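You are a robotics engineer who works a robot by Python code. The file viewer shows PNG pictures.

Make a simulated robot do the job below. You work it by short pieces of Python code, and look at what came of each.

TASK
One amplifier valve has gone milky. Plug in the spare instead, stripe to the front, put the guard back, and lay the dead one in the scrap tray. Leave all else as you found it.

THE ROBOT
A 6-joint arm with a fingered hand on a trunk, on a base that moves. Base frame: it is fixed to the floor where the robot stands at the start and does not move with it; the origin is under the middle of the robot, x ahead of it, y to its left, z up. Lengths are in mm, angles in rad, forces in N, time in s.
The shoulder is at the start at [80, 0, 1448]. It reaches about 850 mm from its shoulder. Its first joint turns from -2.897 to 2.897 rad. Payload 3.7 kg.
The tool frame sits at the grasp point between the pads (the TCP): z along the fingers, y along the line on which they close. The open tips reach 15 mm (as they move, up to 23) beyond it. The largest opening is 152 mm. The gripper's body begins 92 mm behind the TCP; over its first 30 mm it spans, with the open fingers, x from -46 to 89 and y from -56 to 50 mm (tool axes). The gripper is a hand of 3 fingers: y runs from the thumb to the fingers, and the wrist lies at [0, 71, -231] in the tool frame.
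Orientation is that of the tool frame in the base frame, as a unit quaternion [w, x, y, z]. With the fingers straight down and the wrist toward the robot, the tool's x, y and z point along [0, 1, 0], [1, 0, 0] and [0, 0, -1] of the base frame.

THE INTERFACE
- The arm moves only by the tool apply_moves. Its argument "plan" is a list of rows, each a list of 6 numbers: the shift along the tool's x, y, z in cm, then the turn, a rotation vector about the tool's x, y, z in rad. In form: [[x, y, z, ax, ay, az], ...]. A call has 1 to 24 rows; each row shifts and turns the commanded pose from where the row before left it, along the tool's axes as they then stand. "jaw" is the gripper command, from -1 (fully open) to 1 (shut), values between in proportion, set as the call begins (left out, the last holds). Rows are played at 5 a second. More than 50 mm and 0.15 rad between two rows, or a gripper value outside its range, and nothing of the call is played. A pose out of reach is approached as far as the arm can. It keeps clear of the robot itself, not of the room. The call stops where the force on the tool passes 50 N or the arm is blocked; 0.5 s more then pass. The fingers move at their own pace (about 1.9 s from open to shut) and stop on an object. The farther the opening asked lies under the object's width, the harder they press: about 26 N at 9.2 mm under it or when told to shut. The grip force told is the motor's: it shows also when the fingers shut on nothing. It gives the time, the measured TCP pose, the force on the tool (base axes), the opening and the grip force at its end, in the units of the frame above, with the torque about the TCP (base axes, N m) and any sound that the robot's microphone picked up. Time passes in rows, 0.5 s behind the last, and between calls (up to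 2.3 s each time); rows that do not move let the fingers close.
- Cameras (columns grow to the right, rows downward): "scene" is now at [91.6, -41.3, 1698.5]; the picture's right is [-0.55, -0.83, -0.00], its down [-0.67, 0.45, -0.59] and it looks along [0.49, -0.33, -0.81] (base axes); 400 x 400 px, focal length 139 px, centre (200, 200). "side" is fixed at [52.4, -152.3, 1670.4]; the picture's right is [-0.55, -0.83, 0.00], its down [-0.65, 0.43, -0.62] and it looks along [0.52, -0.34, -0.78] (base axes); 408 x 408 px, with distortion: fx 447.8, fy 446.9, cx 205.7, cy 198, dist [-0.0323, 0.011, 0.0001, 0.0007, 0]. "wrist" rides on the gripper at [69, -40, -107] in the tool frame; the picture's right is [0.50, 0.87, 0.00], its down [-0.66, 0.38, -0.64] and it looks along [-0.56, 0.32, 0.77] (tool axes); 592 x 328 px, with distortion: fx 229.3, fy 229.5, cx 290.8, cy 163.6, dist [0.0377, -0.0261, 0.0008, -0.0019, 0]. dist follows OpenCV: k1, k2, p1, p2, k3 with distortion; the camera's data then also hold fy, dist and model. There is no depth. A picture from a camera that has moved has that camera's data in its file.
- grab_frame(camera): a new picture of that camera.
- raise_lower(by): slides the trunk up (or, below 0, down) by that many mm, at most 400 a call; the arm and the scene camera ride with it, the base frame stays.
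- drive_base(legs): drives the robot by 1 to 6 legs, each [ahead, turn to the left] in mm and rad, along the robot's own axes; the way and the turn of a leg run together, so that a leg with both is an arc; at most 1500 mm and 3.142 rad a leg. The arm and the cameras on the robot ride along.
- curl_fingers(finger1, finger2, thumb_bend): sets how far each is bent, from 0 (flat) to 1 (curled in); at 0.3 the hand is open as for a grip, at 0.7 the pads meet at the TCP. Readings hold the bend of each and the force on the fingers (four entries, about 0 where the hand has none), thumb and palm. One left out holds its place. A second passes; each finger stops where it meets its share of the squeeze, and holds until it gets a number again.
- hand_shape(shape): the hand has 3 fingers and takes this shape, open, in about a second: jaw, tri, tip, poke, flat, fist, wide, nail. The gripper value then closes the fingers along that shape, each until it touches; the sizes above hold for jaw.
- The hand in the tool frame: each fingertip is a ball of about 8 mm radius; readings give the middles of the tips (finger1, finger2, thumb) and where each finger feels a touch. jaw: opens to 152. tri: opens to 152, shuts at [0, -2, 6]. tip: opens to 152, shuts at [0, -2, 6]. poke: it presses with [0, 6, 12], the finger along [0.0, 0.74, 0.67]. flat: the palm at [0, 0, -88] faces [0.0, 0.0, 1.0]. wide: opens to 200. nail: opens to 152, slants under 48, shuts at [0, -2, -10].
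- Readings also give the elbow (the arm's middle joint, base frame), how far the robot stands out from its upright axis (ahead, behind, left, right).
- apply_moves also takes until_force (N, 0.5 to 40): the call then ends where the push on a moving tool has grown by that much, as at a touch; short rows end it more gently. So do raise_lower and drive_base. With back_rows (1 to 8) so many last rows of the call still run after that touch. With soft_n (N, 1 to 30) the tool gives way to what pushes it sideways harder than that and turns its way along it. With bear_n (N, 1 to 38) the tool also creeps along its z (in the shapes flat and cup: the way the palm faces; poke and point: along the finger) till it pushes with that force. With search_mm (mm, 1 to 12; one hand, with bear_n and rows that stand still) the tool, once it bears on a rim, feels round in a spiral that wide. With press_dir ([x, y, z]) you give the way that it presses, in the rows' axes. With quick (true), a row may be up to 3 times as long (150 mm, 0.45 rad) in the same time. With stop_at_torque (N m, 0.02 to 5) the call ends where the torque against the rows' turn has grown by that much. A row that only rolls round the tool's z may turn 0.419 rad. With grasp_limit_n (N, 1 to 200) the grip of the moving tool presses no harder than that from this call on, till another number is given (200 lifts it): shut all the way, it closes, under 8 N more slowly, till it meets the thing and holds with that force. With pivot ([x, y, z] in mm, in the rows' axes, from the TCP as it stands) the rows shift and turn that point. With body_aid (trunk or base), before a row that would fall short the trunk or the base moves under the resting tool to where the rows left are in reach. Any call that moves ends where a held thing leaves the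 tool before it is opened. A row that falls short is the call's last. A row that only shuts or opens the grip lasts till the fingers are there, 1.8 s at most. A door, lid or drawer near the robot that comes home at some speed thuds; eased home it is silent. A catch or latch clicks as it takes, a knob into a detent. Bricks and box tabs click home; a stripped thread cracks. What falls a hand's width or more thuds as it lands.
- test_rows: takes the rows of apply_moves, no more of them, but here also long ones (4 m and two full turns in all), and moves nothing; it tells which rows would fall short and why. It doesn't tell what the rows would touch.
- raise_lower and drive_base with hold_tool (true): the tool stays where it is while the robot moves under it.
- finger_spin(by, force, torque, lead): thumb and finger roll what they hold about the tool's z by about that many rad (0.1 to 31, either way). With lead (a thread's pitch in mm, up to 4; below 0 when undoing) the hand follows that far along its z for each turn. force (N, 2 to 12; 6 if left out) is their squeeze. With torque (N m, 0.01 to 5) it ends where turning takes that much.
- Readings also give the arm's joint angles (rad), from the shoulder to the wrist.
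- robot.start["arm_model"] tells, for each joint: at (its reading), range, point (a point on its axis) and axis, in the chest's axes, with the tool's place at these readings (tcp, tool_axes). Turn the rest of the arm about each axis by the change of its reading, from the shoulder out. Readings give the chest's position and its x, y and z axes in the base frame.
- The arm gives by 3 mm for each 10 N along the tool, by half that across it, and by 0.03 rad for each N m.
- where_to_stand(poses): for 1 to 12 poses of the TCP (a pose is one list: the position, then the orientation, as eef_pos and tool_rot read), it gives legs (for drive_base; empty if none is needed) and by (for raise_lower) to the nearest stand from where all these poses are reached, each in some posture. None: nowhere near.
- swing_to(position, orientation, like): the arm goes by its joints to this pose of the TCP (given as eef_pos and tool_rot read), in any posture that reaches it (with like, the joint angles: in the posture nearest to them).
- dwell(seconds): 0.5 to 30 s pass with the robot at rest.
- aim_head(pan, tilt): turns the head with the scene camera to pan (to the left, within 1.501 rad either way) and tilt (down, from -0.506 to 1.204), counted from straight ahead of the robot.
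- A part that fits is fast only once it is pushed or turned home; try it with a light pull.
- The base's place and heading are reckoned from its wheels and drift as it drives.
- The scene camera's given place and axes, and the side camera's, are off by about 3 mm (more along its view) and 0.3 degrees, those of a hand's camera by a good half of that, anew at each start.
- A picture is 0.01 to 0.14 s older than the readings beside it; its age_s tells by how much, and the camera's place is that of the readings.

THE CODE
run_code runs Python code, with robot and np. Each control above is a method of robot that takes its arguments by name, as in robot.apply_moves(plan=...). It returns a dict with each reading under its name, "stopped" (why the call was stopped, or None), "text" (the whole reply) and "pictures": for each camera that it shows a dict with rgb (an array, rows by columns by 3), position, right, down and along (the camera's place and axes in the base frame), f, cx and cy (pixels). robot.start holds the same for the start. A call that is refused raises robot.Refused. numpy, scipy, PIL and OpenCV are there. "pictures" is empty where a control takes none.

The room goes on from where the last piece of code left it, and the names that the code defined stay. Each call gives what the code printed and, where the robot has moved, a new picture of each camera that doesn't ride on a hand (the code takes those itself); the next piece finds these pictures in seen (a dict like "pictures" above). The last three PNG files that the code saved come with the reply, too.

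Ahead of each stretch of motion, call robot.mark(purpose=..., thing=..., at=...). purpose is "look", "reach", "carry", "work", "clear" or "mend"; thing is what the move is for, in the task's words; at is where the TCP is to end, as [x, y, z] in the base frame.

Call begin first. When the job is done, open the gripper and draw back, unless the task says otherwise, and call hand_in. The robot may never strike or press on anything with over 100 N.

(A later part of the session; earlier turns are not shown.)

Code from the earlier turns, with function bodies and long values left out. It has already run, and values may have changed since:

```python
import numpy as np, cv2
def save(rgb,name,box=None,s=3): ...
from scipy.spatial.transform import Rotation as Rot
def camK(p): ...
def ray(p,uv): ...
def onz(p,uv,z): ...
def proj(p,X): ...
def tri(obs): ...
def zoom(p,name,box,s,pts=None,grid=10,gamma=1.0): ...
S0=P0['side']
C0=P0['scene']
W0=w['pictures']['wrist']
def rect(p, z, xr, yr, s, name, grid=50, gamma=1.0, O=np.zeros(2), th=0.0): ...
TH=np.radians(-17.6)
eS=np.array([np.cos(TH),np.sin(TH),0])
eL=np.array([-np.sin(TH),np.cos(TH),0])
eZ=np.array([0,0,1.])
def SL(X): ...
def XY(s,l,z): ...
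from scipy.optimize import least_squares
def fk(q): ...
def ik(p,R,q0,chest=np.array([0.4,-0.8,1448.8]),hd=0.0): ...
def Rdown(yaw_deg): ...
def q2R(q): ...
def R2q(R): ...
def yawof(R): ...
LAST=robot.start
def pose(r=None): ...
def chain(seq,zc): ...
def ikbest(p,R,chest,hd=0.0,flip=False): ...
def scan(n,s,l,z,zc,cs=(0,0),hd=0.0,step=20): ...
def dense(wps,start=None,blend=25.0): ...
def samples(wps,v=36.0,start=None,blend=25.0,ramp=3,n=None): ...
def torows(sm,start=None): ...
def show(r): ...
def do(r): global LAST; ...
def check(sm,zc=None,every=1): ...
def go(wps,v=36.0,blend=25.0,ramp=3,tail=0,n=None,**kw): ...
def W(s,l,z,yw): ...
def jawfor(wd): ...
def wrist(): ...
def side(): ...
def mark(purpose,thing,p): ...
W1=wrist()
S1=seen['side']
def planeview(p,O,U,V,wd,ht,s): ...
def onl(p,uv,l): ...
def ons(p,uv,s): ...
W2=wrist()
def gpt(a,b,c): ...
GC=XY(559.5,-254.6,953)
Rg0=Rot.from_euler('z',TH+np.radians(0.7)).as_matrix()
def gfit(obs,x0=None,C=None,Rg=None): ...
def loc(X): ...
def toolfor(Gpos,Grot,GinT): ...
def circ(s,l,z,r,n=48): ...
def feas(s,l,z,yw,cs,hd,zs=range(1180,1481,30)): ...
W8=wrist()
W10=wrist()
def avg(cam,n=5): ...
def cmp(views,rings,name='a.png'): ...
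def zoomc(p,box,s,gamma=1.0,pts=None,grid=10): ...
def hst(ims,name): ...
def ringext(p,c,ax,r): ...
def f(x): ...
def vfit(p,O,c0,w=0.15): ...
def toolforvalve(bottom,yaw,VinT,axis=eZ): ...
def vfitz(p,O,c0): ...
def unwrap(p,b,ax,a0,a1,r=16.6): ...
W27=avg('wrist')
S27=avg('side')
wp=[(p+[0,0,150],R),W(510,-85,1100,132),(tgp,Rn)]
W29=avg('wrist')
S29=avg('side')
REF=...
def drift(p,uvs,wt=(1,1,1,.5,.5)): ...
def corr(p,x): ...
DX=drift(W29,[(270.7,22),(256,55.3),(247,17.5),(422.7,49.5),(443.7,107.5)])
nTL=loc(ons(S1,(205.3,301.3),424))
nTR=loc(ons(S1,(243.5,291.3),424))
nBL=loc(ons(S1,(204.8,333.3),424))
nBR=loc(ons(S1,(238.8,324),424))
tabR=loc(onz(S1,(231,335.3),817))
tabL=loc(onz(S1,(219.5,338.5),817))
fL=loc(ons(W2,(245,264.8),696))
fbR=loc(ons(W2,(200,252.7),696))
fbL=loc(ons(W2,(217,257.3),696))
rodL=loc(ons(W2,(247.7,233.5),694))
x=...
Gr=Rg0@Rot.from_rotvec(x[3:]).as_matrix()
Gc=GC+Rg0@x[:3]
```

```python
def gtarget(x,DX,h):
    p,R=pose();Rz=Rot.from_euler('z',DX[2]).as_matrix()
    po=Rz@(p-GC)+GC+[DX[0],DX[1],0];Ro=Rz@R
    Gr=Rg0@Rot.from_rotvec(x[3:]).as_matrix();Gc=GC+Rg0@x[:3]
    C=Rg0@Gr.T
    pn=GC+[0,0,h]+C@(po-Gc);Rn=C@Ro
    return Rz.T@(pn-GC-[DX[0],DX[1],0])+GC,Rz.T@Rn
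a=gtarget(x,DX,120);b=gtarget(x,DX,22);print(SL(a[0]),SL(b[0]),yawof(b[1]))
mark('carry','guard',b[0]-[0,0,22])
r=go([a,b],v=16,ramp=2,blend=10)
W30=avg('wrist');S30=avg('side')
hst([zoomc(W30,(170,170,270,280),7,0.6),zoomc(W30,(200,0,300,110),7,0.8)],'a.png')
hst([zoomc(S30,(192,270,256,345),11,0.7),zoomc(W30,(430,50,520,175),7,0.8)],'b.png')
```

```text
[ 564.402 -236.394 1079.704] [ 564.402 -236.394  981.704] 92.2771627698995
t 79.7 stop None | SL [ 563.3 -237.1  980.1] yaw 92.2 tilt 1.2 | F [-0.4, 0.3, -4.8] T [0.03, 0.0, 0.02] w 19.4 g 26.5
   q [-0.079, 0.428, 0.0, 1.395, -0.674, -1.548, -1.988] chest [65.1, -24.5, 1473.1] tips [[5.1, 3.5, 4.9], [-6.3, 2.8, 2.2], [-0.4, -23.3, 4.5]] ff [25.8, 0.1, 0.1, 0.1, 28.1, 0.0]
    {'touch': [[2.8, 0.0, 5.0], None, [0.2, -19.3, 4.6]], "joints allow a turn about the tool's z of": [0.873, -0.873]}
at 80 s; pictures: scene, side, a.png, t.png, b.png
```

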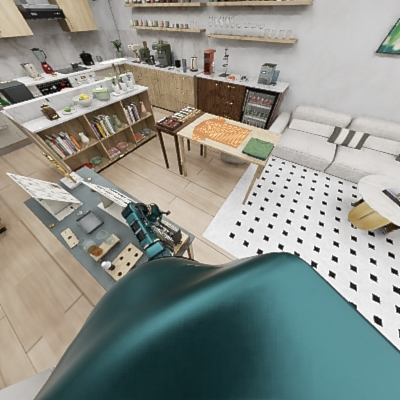

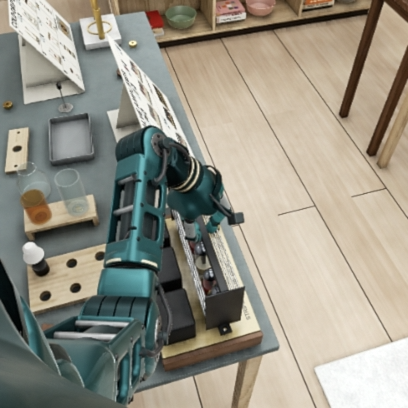

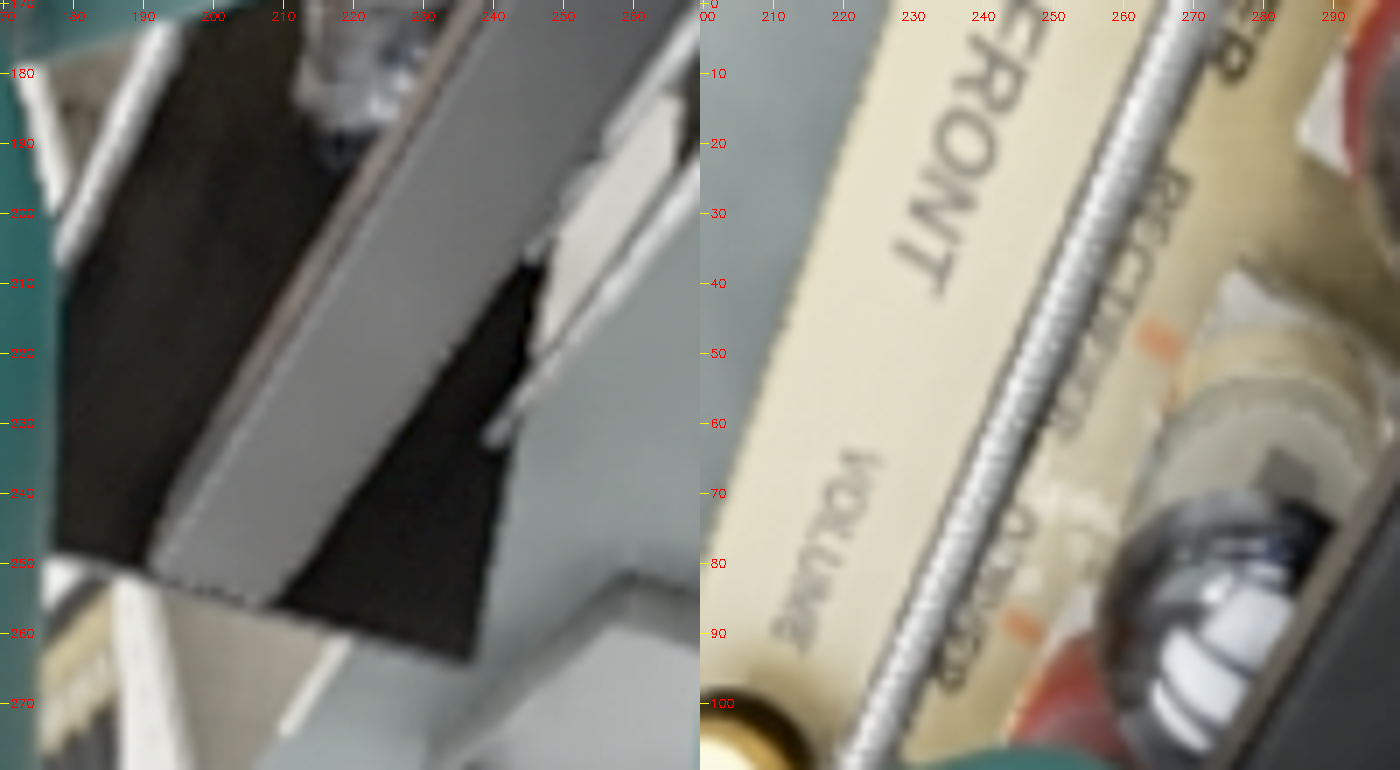

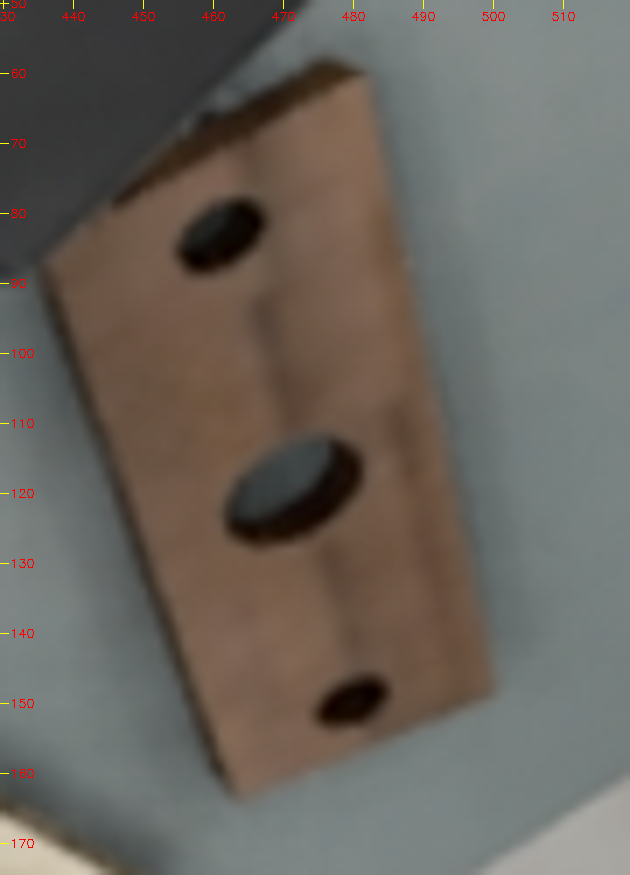

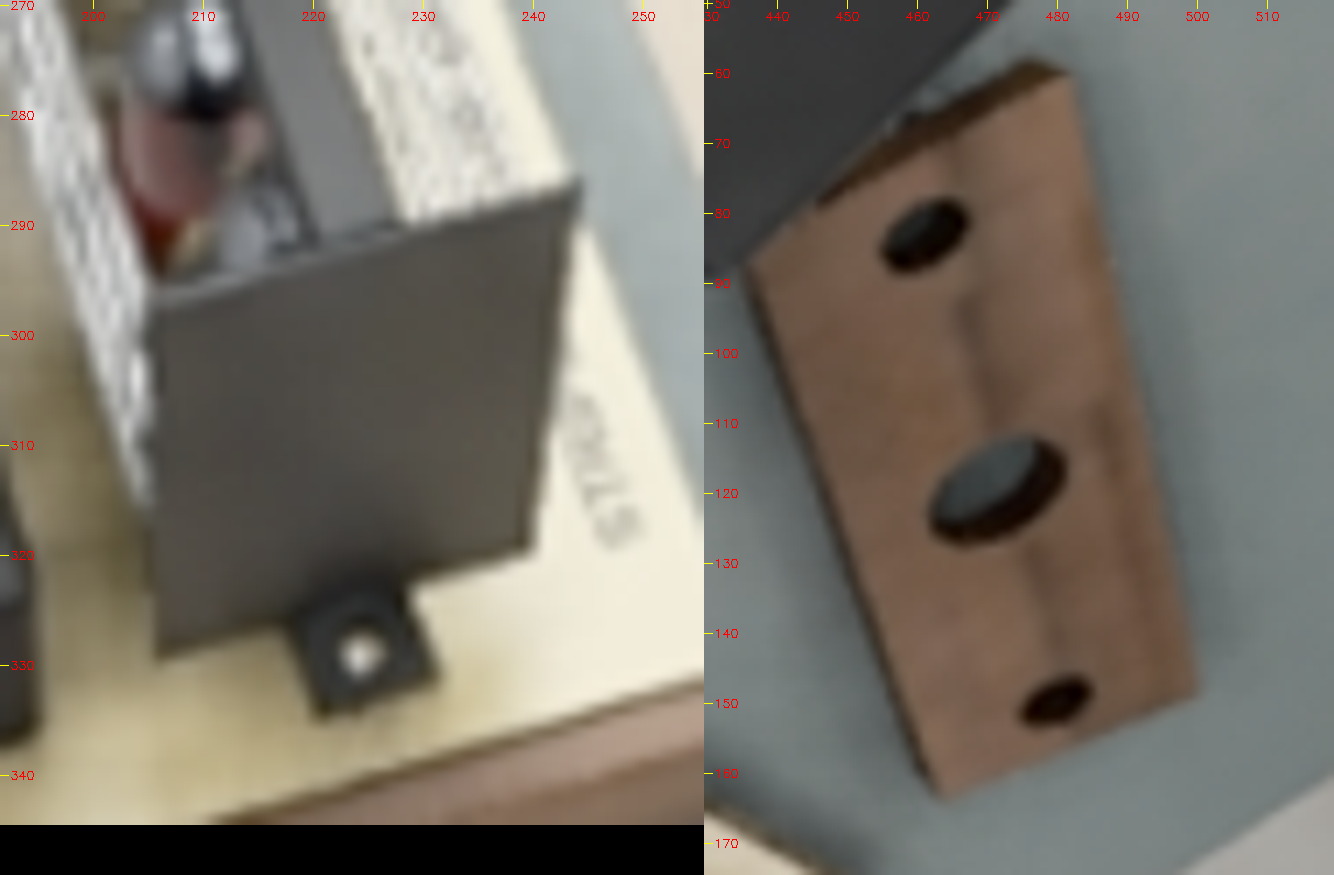

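```python
DX=drift(W30,[(265.2,48.2),(245.7,89.2),(233,41.5),(461,83.2),(479.8,149.8)])
x=gfit([(S30,nTL,(205.2,296.2)),(S30,nTR,(244.5,285.8)),(S30,nBL,(205.6,329.5)),(S30,nBR,(240,319.6)),(S30,tabR,(231.7,331.6)),(S30,tabL,(220.3,335)),(corr(W30,DX),fL,(237.2,264.4)),(corr(W30,DX),fbR,(190.7,251.7)),(corr(W30,DX),fbL,(208,256)),(corr(W30,DX),rodL,(239.5,232))])
Gr=Rg0@Rot.from_rotvec(x[3:]).as_matrix();Gc=GC+Rg0@x[:3]
print('tab offsets',[(Rg0.T@(Gc+Gr@k-GC)-k).round(1) for k in (np.array([-145,0,-136.]),np.array([145,0,-136.]))])
b=gtarget(x,DX,16);print(SL(b[0]),yawof(b[1]),SL(pose()[0]))
```

```text
drift [-5.  -6.3  0. ] -0.8 [-0.2 -0.1  0.3 -0.2 -0.2 -0.7 -0.1  0.8  0.2  1. ]
shift [-2.1  0.6 24. ] roll,pitch,yaw deg [-0.73  0.01 -0.24] res [-0.2  0.1 -0.3  0.2 -0.2 -0.1  0.2  0.3  0.5 -0.2  0.1 -0.3 -0.6 -0.2
 -0.1 -0.5 -0.   0.1  0.9  0.6]
tab offsets [array([-2.1, -0.5, 24. ]), array([-2.1, -1.7, 23.9])]
[ 565.312 -237.691  972.273] 92.43687290201463 [ 563.253 -237.087  980.1  ]
at 80 s; pictures: none, as the robot has not moved
```

```python
sm=[gtarget(x,DX,h) for h in (22,20,18,16,14,12,10,8,6,4,2,0,-2,-4)]
mark('carry','guard',sm[-3][0])
r=do(robot.apply_moves(plan=torows(sm),until_force=4))
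W31=avg('wrist');S31=avg('side')
hst([zoomc(W31,(170,170,270,280),7,0.6),zoomc(W31,(200,0,300,110),7,0.8)],'a.png')
hst([zoomc(S31,(192,270,256,345),11,0.7),zoomc(S1,(192,270,256,345),11,0.7)],'b.png')
```

```text
t 82.7 stop stopped in row 13: the force on the tool changed by as much as was asked; the commanded pose now lies on the row's line, as far along as the tool got | SL [ 565.3 -238.3  960.3] yaw 92.2 tilt 0.5 | F [-0.3, -0.5, -3.8] T [0.06, 0.0, -0.04] w 19.4 g 26.2
   q [-0.072, 0.431, 0.0, 1.318, -0.661, -1.489, -1.948] chest [65.1, -24.7, 1473.1] tips [[5.1, 3.5, 4.9], [-6.3, 2.8, 2.2], [-0.4, -23.3, 4.5]] ff [25.7, 0.1, 0.0, 0.0, 29.8, 0.0]
    {'touch': [[2.6, 0.2, 5.0], None, [0.1, -17.6, 4.7]], "joints allow a turn about the tool's z of": [2.443, -0.873], 'stopped in row 13': "the force on the tool changed by as much as was asked; the commanded pose now lies on the row's line, as far along as the tool got"}
at 83 s; pictures: scene, side, a.png, t.png, b.png
```

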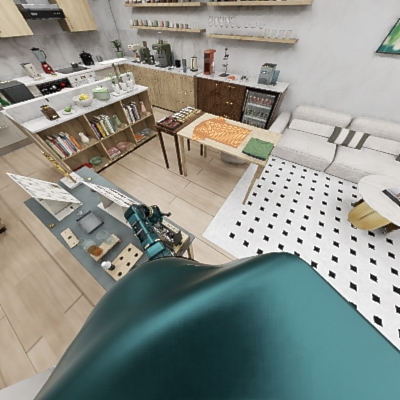

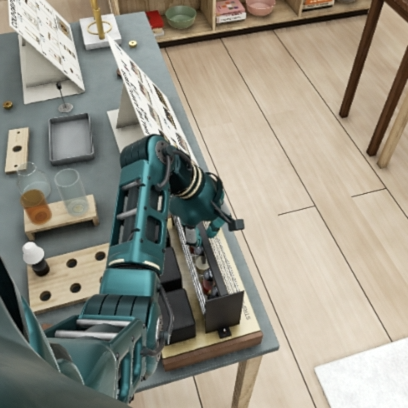

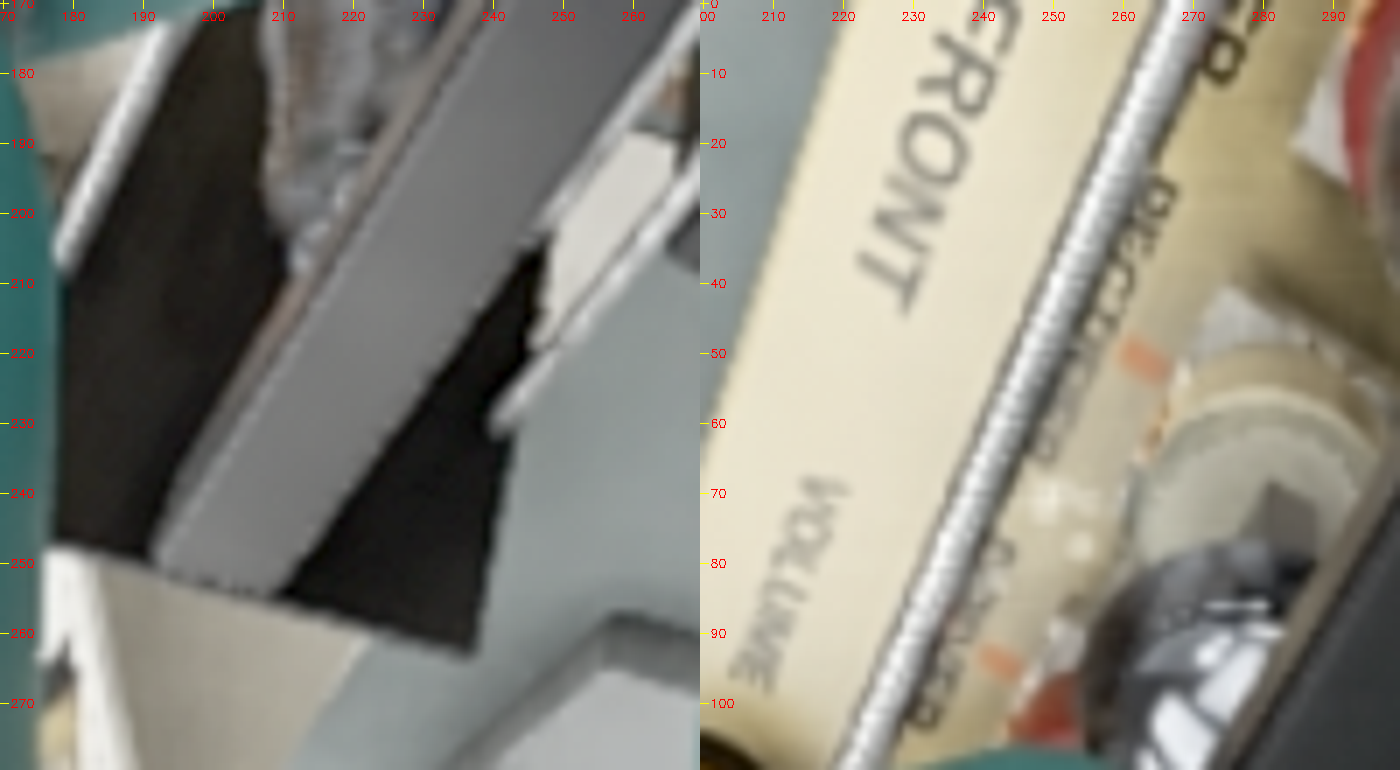

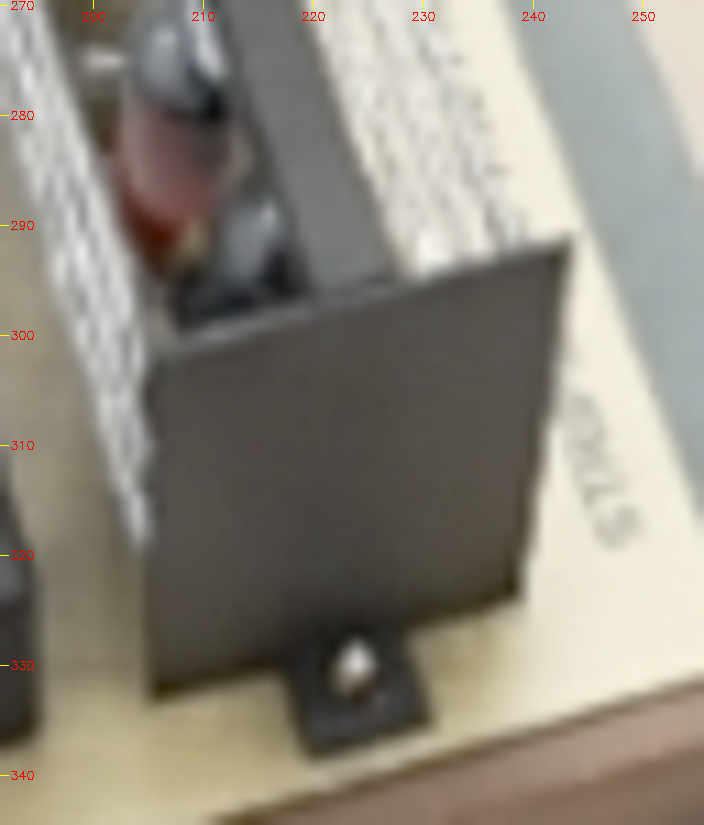

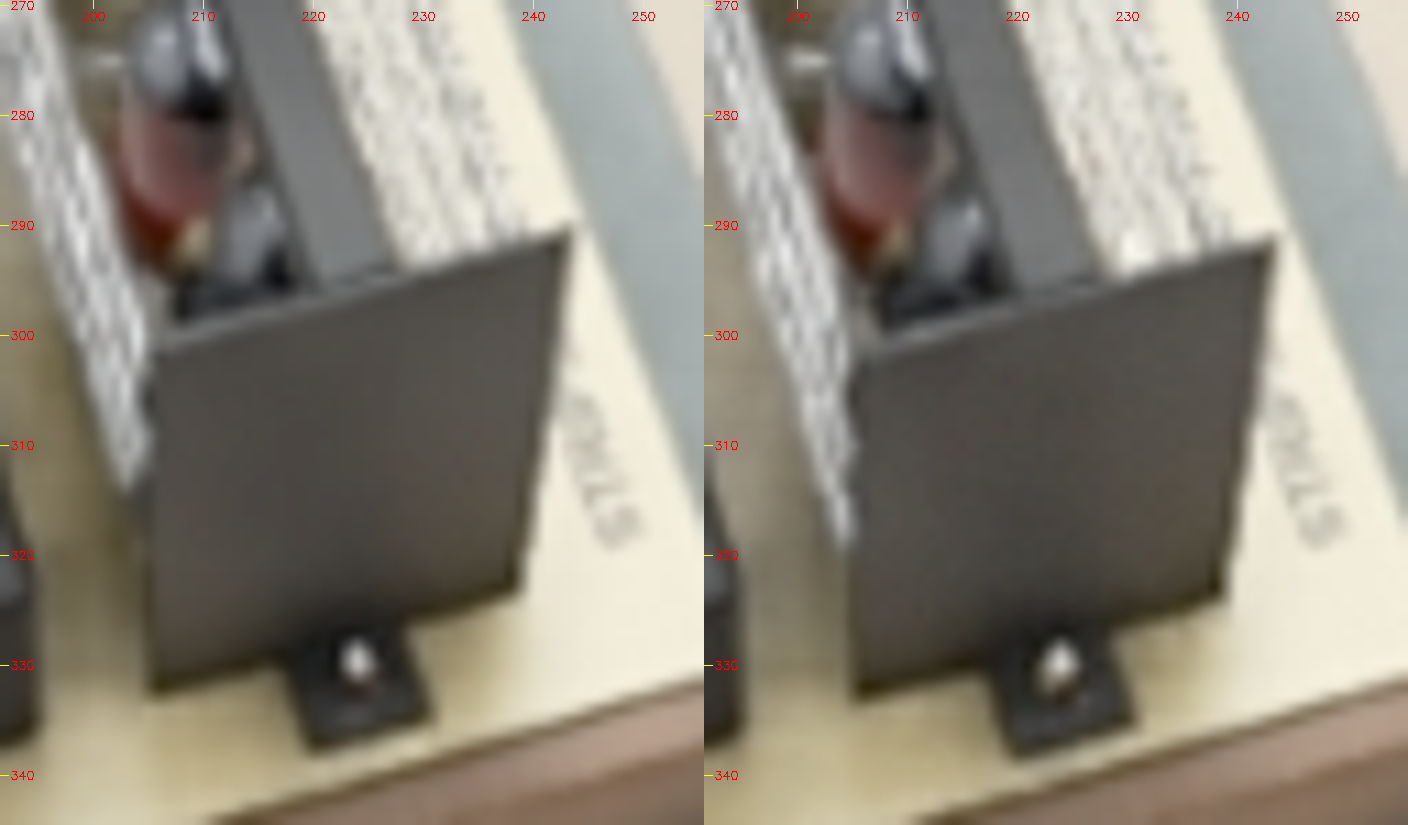

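```python
p,R=pose()
mark('work','guard',p-[0,0,2])
r=do(robot.apply_moves(plan=torows([(p-[0,0,z],R) for z in (1.2,2.4,3.6,4.8,6,7.2,8.4)]),until_force=12))
W32=avg('wrist');S32=avg('side')
hst([zoomc(W32,(170,170,270,280),7,0.6),zoomc(W32,(200,0,300,110),7,0.8)],'a.png')
hst([zoomc(S32,(192,270,256,345),11,0.7),zoomc(S1,(192,270,256,345),11,0.7)],'b.png')
```

```text
t 84.7 stop stopped in row 7: the force on the tool changed by as much as was asked; the commanded pose now lies on the row's line, as far along as the tool got | SL [ 564.5 -237.6  958.6] yaw 92.1 tilt 0.7 | F [-2.0, -0.1, -1.6] T [0.02, 0.02, 0.0] w 19.9 g 26.5
   q [-0.072, 0.429, 0.0, 1.312, -0.663, -1.484, -1.943] chest [65.0, -22.6, 1473.7] tips [[5.1, 3.5, 4.9], [-4.3, 3.3, 1.9], [-0.4, -23.3, 4.5]] ff [25.5, 0.1, 0.0, 0.0, 30.4, 0.0]
    {'touch': [[3.0, -0.3, 5.1], None, [-0.4, -18.9, 4.9]], "joints allow a turn about the tool's z of": [1.745, -0.873], 'stopped in row 7': "the force on the tool changed by as much as was asked; the commanded pose now lies on the row's line, as far along as the tool got"}
at 85 s; pictures: scene, side, a.png, t.png, b.png
```

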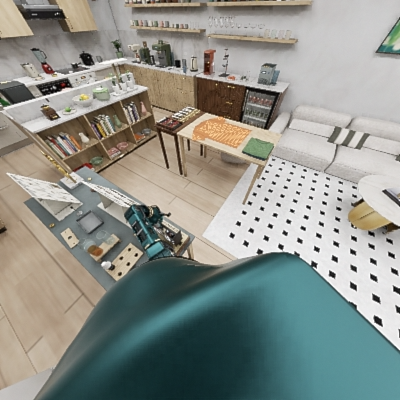

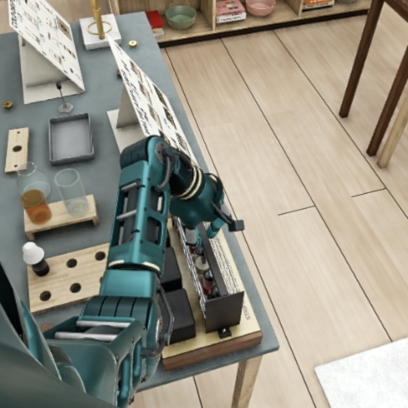

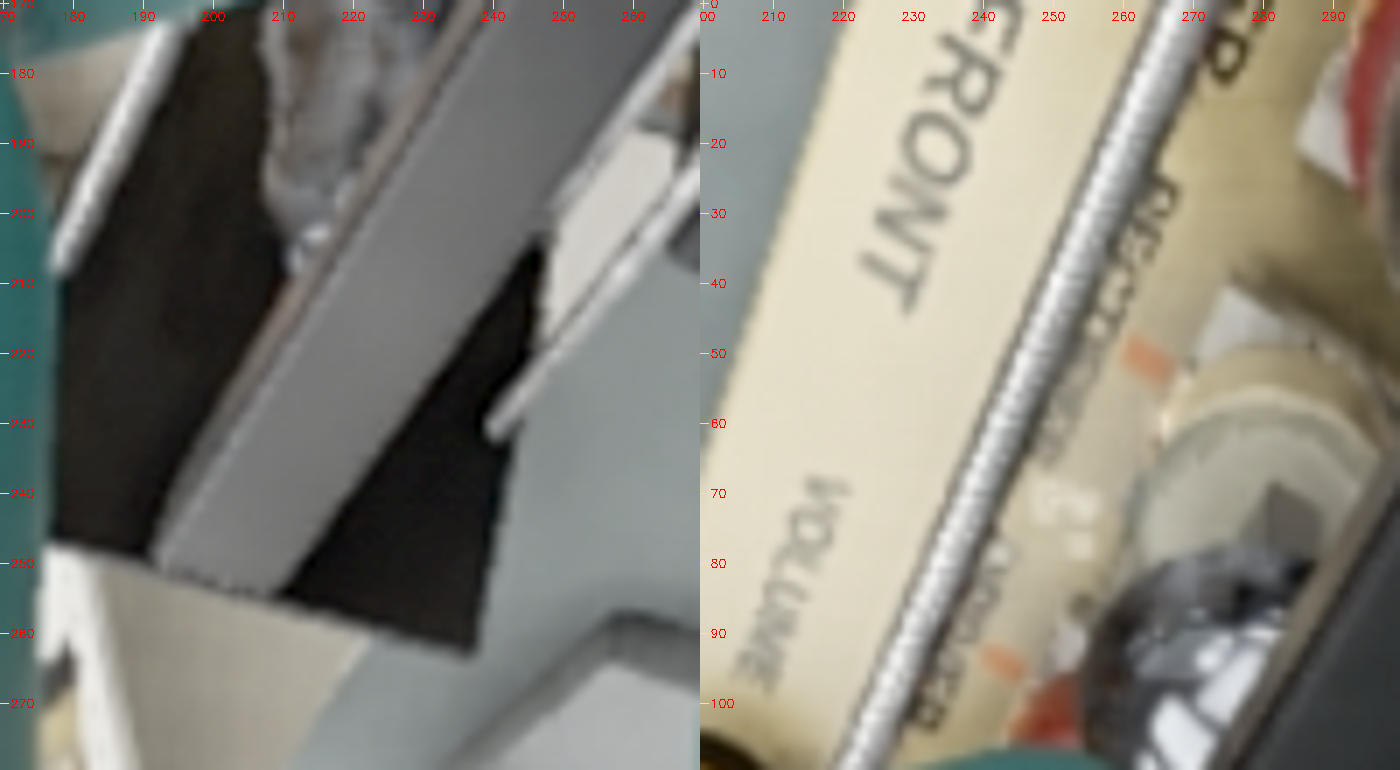

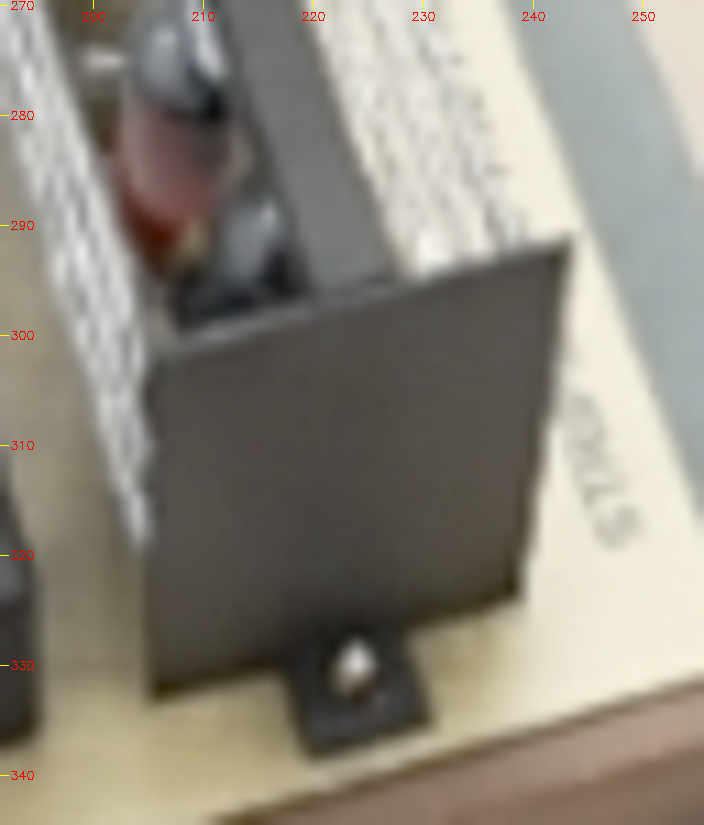

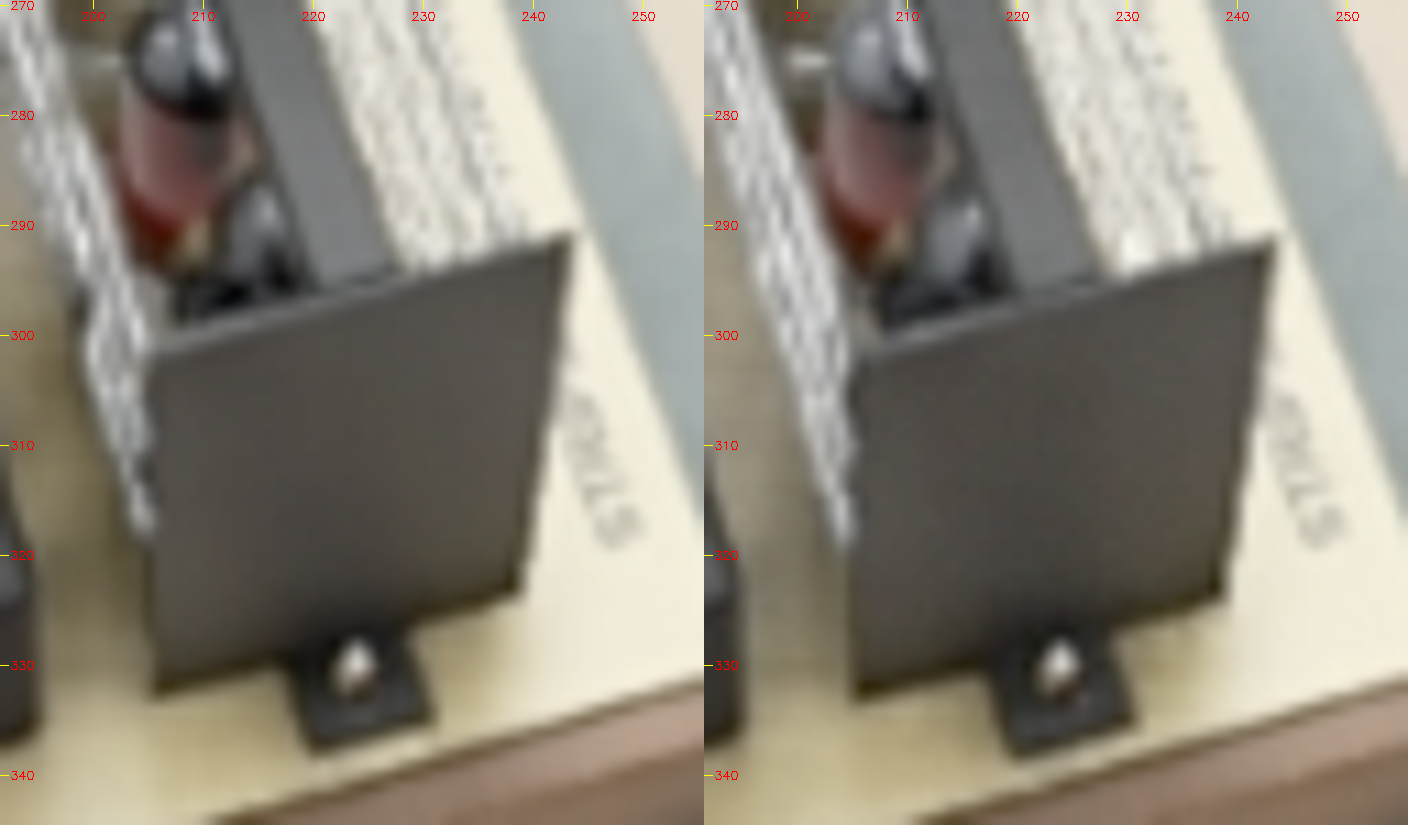

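```python
p,R=pose()
mark('clear','guard',p+[0,0,45])
r=do(robot.apply_moves(plan=[[0.]*6]*2,jaw=jawfor(64)))
W33=avg('wrist');S33=avg('side')
def Wc(p): return corr(p,DX)
for n,obs in [('stand top',[(S0,(58,86)),(W1,(248.5,301.5)),(Wc(W10),(309,255))]),('stand base',[(S0,(65,107.5)),(W1,(252,275)),(Wc(W10),(309,232))]),
 ('card1 far top',[(S0,(106.5,33.5)),(Wc(W10),(257.5,304))]),('card2 top near',[(S0,(9.5,24.5)),(C0,(147.7,119))]),
 ('clear glass top',[(S0,(66.5,177.5)),(Wc(W10),(388,179)),(W8,(55.5,79))]),('orange top',[(S0,(31.7,197.5)),(W1,(363.5,252)),(W8,(121,113))]),('carafe top',[(S0,(26.5,167.7)),(Wc(W10),(392,202))]),
 ('tray far L',[(S0,(48.8,118.5)),(Wc(W10),(327,230))]),('tray near L',[(S0,(50,159.5)),(Wc(W10),(353.5,197)),(W8,(54,109.5))]),('tray near R',[(S0,(93.5,152.7)),(Wc(W10),(318.5,188))])]:
    X,e=tri(obs);print(n,SL(X).round(),e)
print('column',[ (SL(onz(W27,uv,240))-SL(LAST['chest position'])).round()[:2] for uv in [(410,58),(430,72),(460,2)]], 'estop',(SL(onz(W27,(399,80),240))-SL(LAST['chest position'])).round()[:2])
_=rect(seen['scene'],0,(-600,2400),(-2400,600),0.33,'a.png',th=TH,grid=200)
zoom(S33,'b.png',(160,160,290,400),5,gamma=0.7)
print('leg',SL(onz(S27,(240,408),500)),[SL(ons(S27,uv,385)).round() for uv in [(240,361),(261,356),(231,406),(248,406)]])
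```

```text
t 86.5 stop None | SL [ 565.2 -237.   957.9] yaw 92.1 tilt 0.2 | F [-0.2, -0.5, 0.0] T [-0.02, -0.02, -0.01] w 63.9 g 0.1
   q [-0.07, 0.435, 0.0, 1.304, -0.656, -1.484, -1.944] chest [65.1, -23.8, 1474.5] tips [[35.3, 19.0, 5.9], [-34.0, 19.6, 5.8], [-0.3, -40.8, 5.7]] ff [0.1, 0.1, 0.0, 0.1, 0.0, 0.0]
    {'mean force': [-0.49, 0.61, 0.25], "joints allow a turn about the tool's z of": [1.745, -0.873]}
stand top [1260.   -6.  849.] [array([ 0.4, -1.1]), array([ 0.7, -0.3]), array([ 0. , -0.5])]
stand base [1252.   -6.  770.] [array([ 0.3, -0.3]), array([ 1.1, -0.2]), array([-0.7,  0.2])]
card1 far top [1186. -171. 1034.] [array([ 0.5, -0.7]), array([ 0.8, -0.7])]
card2 top near [ 520.  -23. 1487.] [array([-57.2, -36.9]), array([16.5, 12.5])]
clear glass top [825.  -9. 915.] [array([-0.4, -2.1]), array([ 0. , -2.1]), array([1.1, 0.5])]
orange top [816.  74. 875.] [array([ 2.8, -0.4]), array([ 0.1, -0.5]), array([1.9, 3.8])]
carafe top [935.  94. 859.] [array([-0.3, -0.9]), array([ 0. , -0.9])]
tray far L [1204.   44.  779.] [array([-0. , -0.6]), array([ 0.1, -0.5])]
tray near L [1024.   51.  783.] [array([-0.2, -0.1]), array([0. , 0.3]), array([ 0.2, -0.6])]
tray near R [1006.  -69.  795.] [array([-0.1, -0.4]), array([ 0. , -0.4])]
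column [array([-10., 140.]), array([-97., 174.]), array([-84., -22.])] estop [ -5. 212.]
leg [ 338.832 -285.109  500.   ] [array([ 385., -287.,  709.]), array([ 385., -336.,  702.]), array([ 385., -285.,  335.]), array([ 385., -340.,  272.])]
at 87 s; pictures: scene, side, a.png, b.png
```

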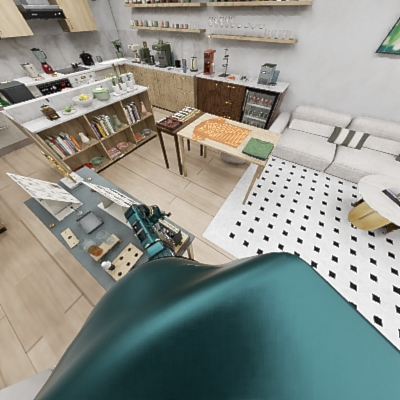

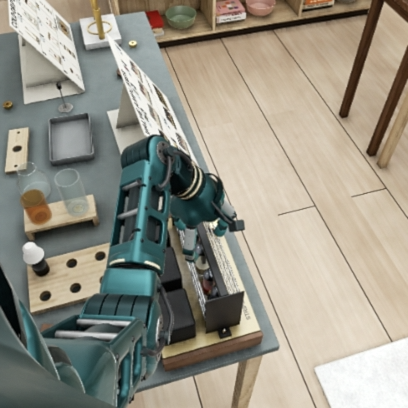

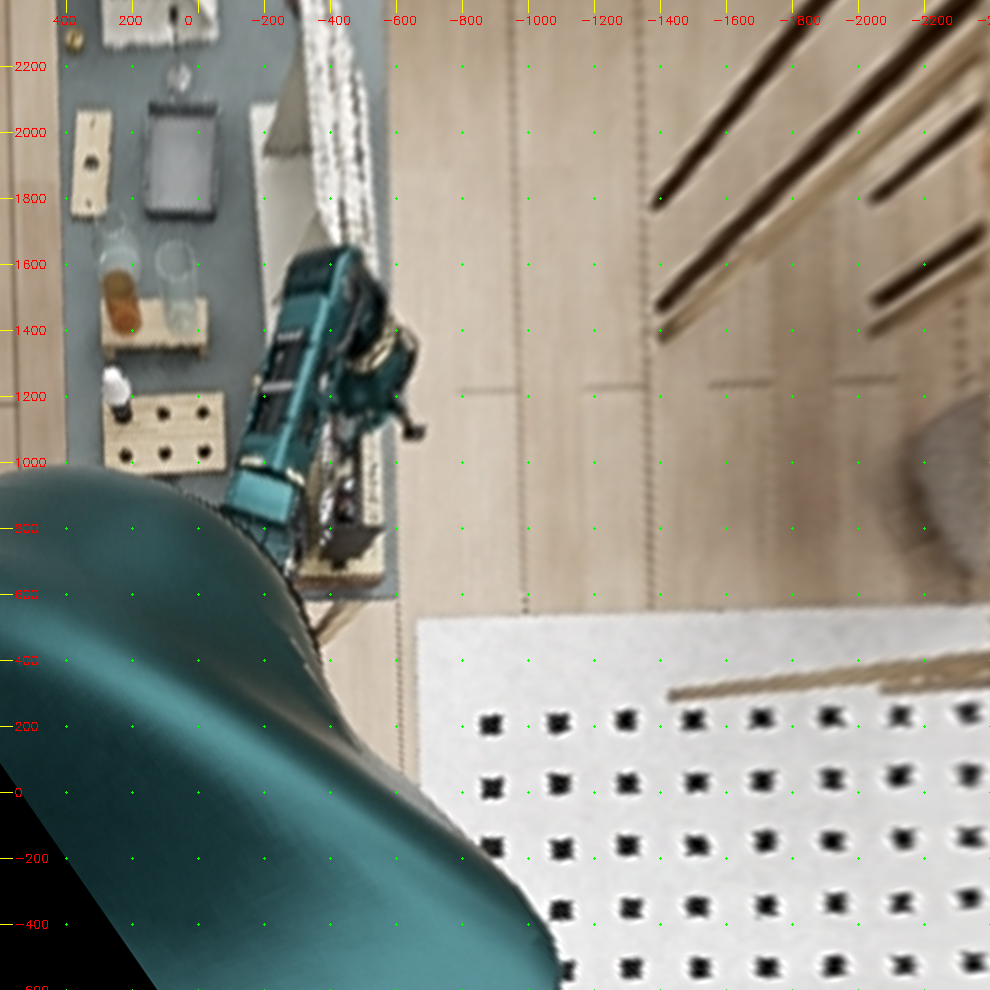

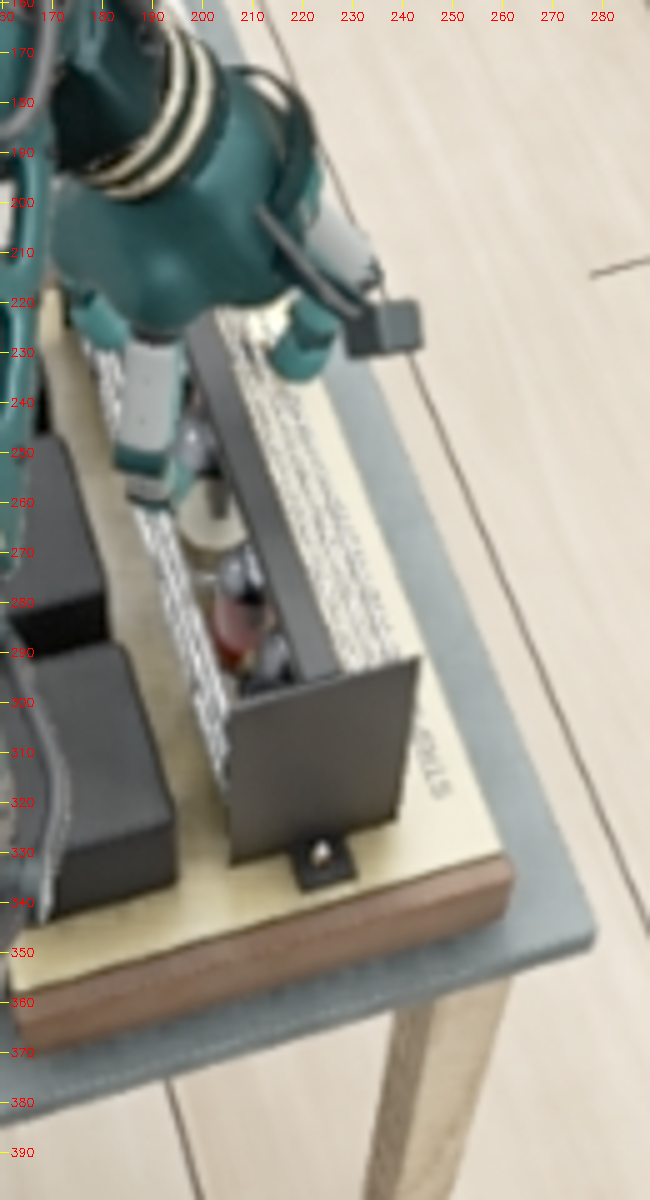

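```python
def toolpt(p,uv,x0,pose_):
    c,v=ray(p,uv);pp,RR=pose_;c=RR.T@(c-pp);v=RR.T@v;return c+v*(x0-c[0])/v[0]
print('thumb joints open64',toolpt(W33,(111,134),11,pose()).round(),toolpt(W33,(200,112),9,pose()).round(),'leg foot',SL(onz(W0,(330,7),0)).round())
def seg(a,b,r,n=8): return [(a+(b-a)*t,r) for t in np.linspace(0,1,n)]
def handsph(p,R,opn=64):
    rt=opn/2+8;rk=48+0.33*opn;rm=rt+11;S=[]
    for a in (30,150,270):
        d=np.array([np.cos(np.radians(a)),np.sin(np.radians(a)),0])
        P=[d*40+[0,0,-92],d*rk+[0,0,-42],d*rm+[0,0,-10],d*rt+[0,0,6]]
        for k in range(3): S+=seg(p+R@P[k],p+R@P[k+1],[13,12,9.5][k],4)
    S+=seg(p+R@np.array([0,0,-118.]),p+R@np.array([0,25,-170.]),54,3)
    S+=seg(p+R@np.array([72,-42,-110.]),p+R@np.array([35,-20,-135.]),20,3)
    return S
def armsph(pts): return seg(pts[1],pts[3],68)+seg(pts[4],pts[5],50)+[(pts[5],58)]+seg(pts[5],pts[6],45,3)
def dbox(P,lo,hi): return np.linalg.norm(np.maximum(0,np.maximum(np.array(lo)-P,P-np.array(hi))),axis=1)
def dcyl(P,c,r,zt): return np.hypot(np.maximum(0,np.hypot(P[:,0]-c[0],P[:,1]-c[1])-r),np.maximum(0,P[:,2]-zt))
CARD=np.array([[785+405*a,(-339+22*a)+147*b,790+243*b] for a in np.linspace(0,1,41) for b in np.linspace(0,1,25)]+[[s_,l_,765+h_*(1-abs(l_+185)/140)*250] for s_ in(870,1120) for l_ in np.linspace(-185,-150,3) for h_ in np.linspace(0,1,10)])
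from scipy.spatial import cKDTree
CT=cKDTree(CARD)
TS=(1013,1195);TL=(-70,50);TZ=790
def clear(S,tray=True):
    P=np.array([SL(a) for a,_ in S]);r=np.array([b for _,b in S])
    D={'card':CT.query(P)[0],'guard':dbox(P,(405,-290,760),(715,-218,961)),'trafo':dbox(P,(420,-205,760),(700,-130,884)),'glass':dcyl(P,(827,-7),30,917),'orange':dcyl(P,(825,80),28,877),'carafe':dcyl(P,(935,94),40,862),'stand':dcyl(P,(1256,-6),12,855),'card2':dbox(P,(1325,-70,760),(1750,120,1035))}
    if tray:
        D['wall']=np.min([dbox(P,(TS[0],TL[0],760),(TS[0]+4,TL[1],TZ)),dbox(P,(TS[1]-4,TL[0],760),(TS[1],TL[1],TZ)),dbox(P,(TS[0],TL[0],760),(TS[1],TL[0]+4,TZ)),dbox(P,(TS[0],TL[1]-4,760),(TS[1],TL[1],TZ))],0)
        D['floor']=P[:,2]-768
    return {k:round(float((v-r).min())) for k,v in D.items()}
def layR(az,tilt,up):
    a=np.radians(az);b=np.radians(tilt)
    h=np.cos(a)*eS+np.sin(a)*eL;z=np.sin(b)*h-np.cos(b)*eZ;u=np.cos(b)*h+np.sin(b)*eZ
    v=np.cross(z,u);c,s=np.cos(np.radians(up)),np.sin(np.radians(up))
    x=c*u-s*v;y=s*u+c*v   # tool direction 'up' (deg from x toward y) points upward
    return np.c_[x,y,z]
def laypose(az,tilt,up,cs=1102,cl=-10,lift=0,vb=70):
    R=layR(az,tilt,up);b=np.radians(tilt);h=R[:,2]*[1,1,0];h/=np.linalg.norm(h)
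    zb=768+max(16.5*np.sin(b),9*np.cos(b)+9*np.sin(b))
    bottom=XY(cs,cl,zb)+h*48
    return bottom-R[:,2]*vb+[0,0,lift],R
for up in (30,150):
  for tilt in (50,55,60,65):
    p_,R_=laypose(0,tilt,up);print(up,tilt,SL(p_).round(),'wrist',SL(p_+R_@[0,71,-231]).round(),clear(handsph(p_,R_,60)))
```

```text
thumb joints open64 [ 11. -66. -51.] [  9. -50. -19.] leg foot [ 411. -327.    0.]
30 50 [1096.  -10.  826.] wrist [ 942.  -71. 1001.] {'card': 97, 'guard': 265, 'trafo': 244, 'glass': 68, 'orange': 118, 'carafe': 41, 'stand': 109, 'card2': 190, 'wall': 15, 'floor': 30}
30 55 [1093.  -10.  822.] wrist [924. -71. 983.] {'card': 95, 'guard': 254, 'trafo': 228, 'glass': 53, 'orange': 103, 'carafe': 31, 'stand': 115, 'card2': 196, 'wall': 10, 'floor': 25}
30 60 [1089.  -10.  817.] wrist [907. -71. 964.] {'card': 88, 'guard': 245, 'trafo': 215, 'glass': 40, 'orange': 89, 'carafe': 24, 'stand': 121, 'card2': 202, 'wall': 4, 'floor': 20}
30 65 [1087.  -10.  813.] wrist [892. -71. 942.] {'card': 82, 'guard': 236, 'trafo': 204, 'glass': 29, 'orange': 78, 'carafe': 19, 'stand': 126, 'card2': 207, 'wall': -4, 'floor': 15}
150 50 [1096.  -10.  826.] wrist [ 942.   51. 1001.] {'card': 97, 'guard': 292, 'trafo': 260, 'glass': 68, 'orange': 98, 'carafe': 38, 'stand': 109, 'card2': 190, 'wall': 15, 'floor': 30}
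150 55 [1093.  -10.  822.] wrist [924.  51. 983.] {'card': 97, 'guard': 282, 'trafo': 246, 'glass': 52, 'orange': 80, 'carafe': 25, 'stand': 115, 'card2': 196, 'wall': 10, 'floor': 25}
150 60 [1089.  -10.  817.] wrist [907.  51. 964.] {'card': 98, 'guard': 273, 'trafo': 233, 'glass': 39, 'orange': 65, 'carafe': 13, 'stand': 121, 'card2': 202, 'wall': 4, 'floor': 12}
150 65 [1087.  -10.  813.] wrist [892.  51. 942.] {'card': 99, 'guard': 266, 'trafo': 223, 'glass': 28, 'orange': 52, 'carafe': 0, 'stand': 126, 'card2': 207, 'wall': -4, 'floor': -5}
at 87 s; pictures: none, as the robot has not moved
```

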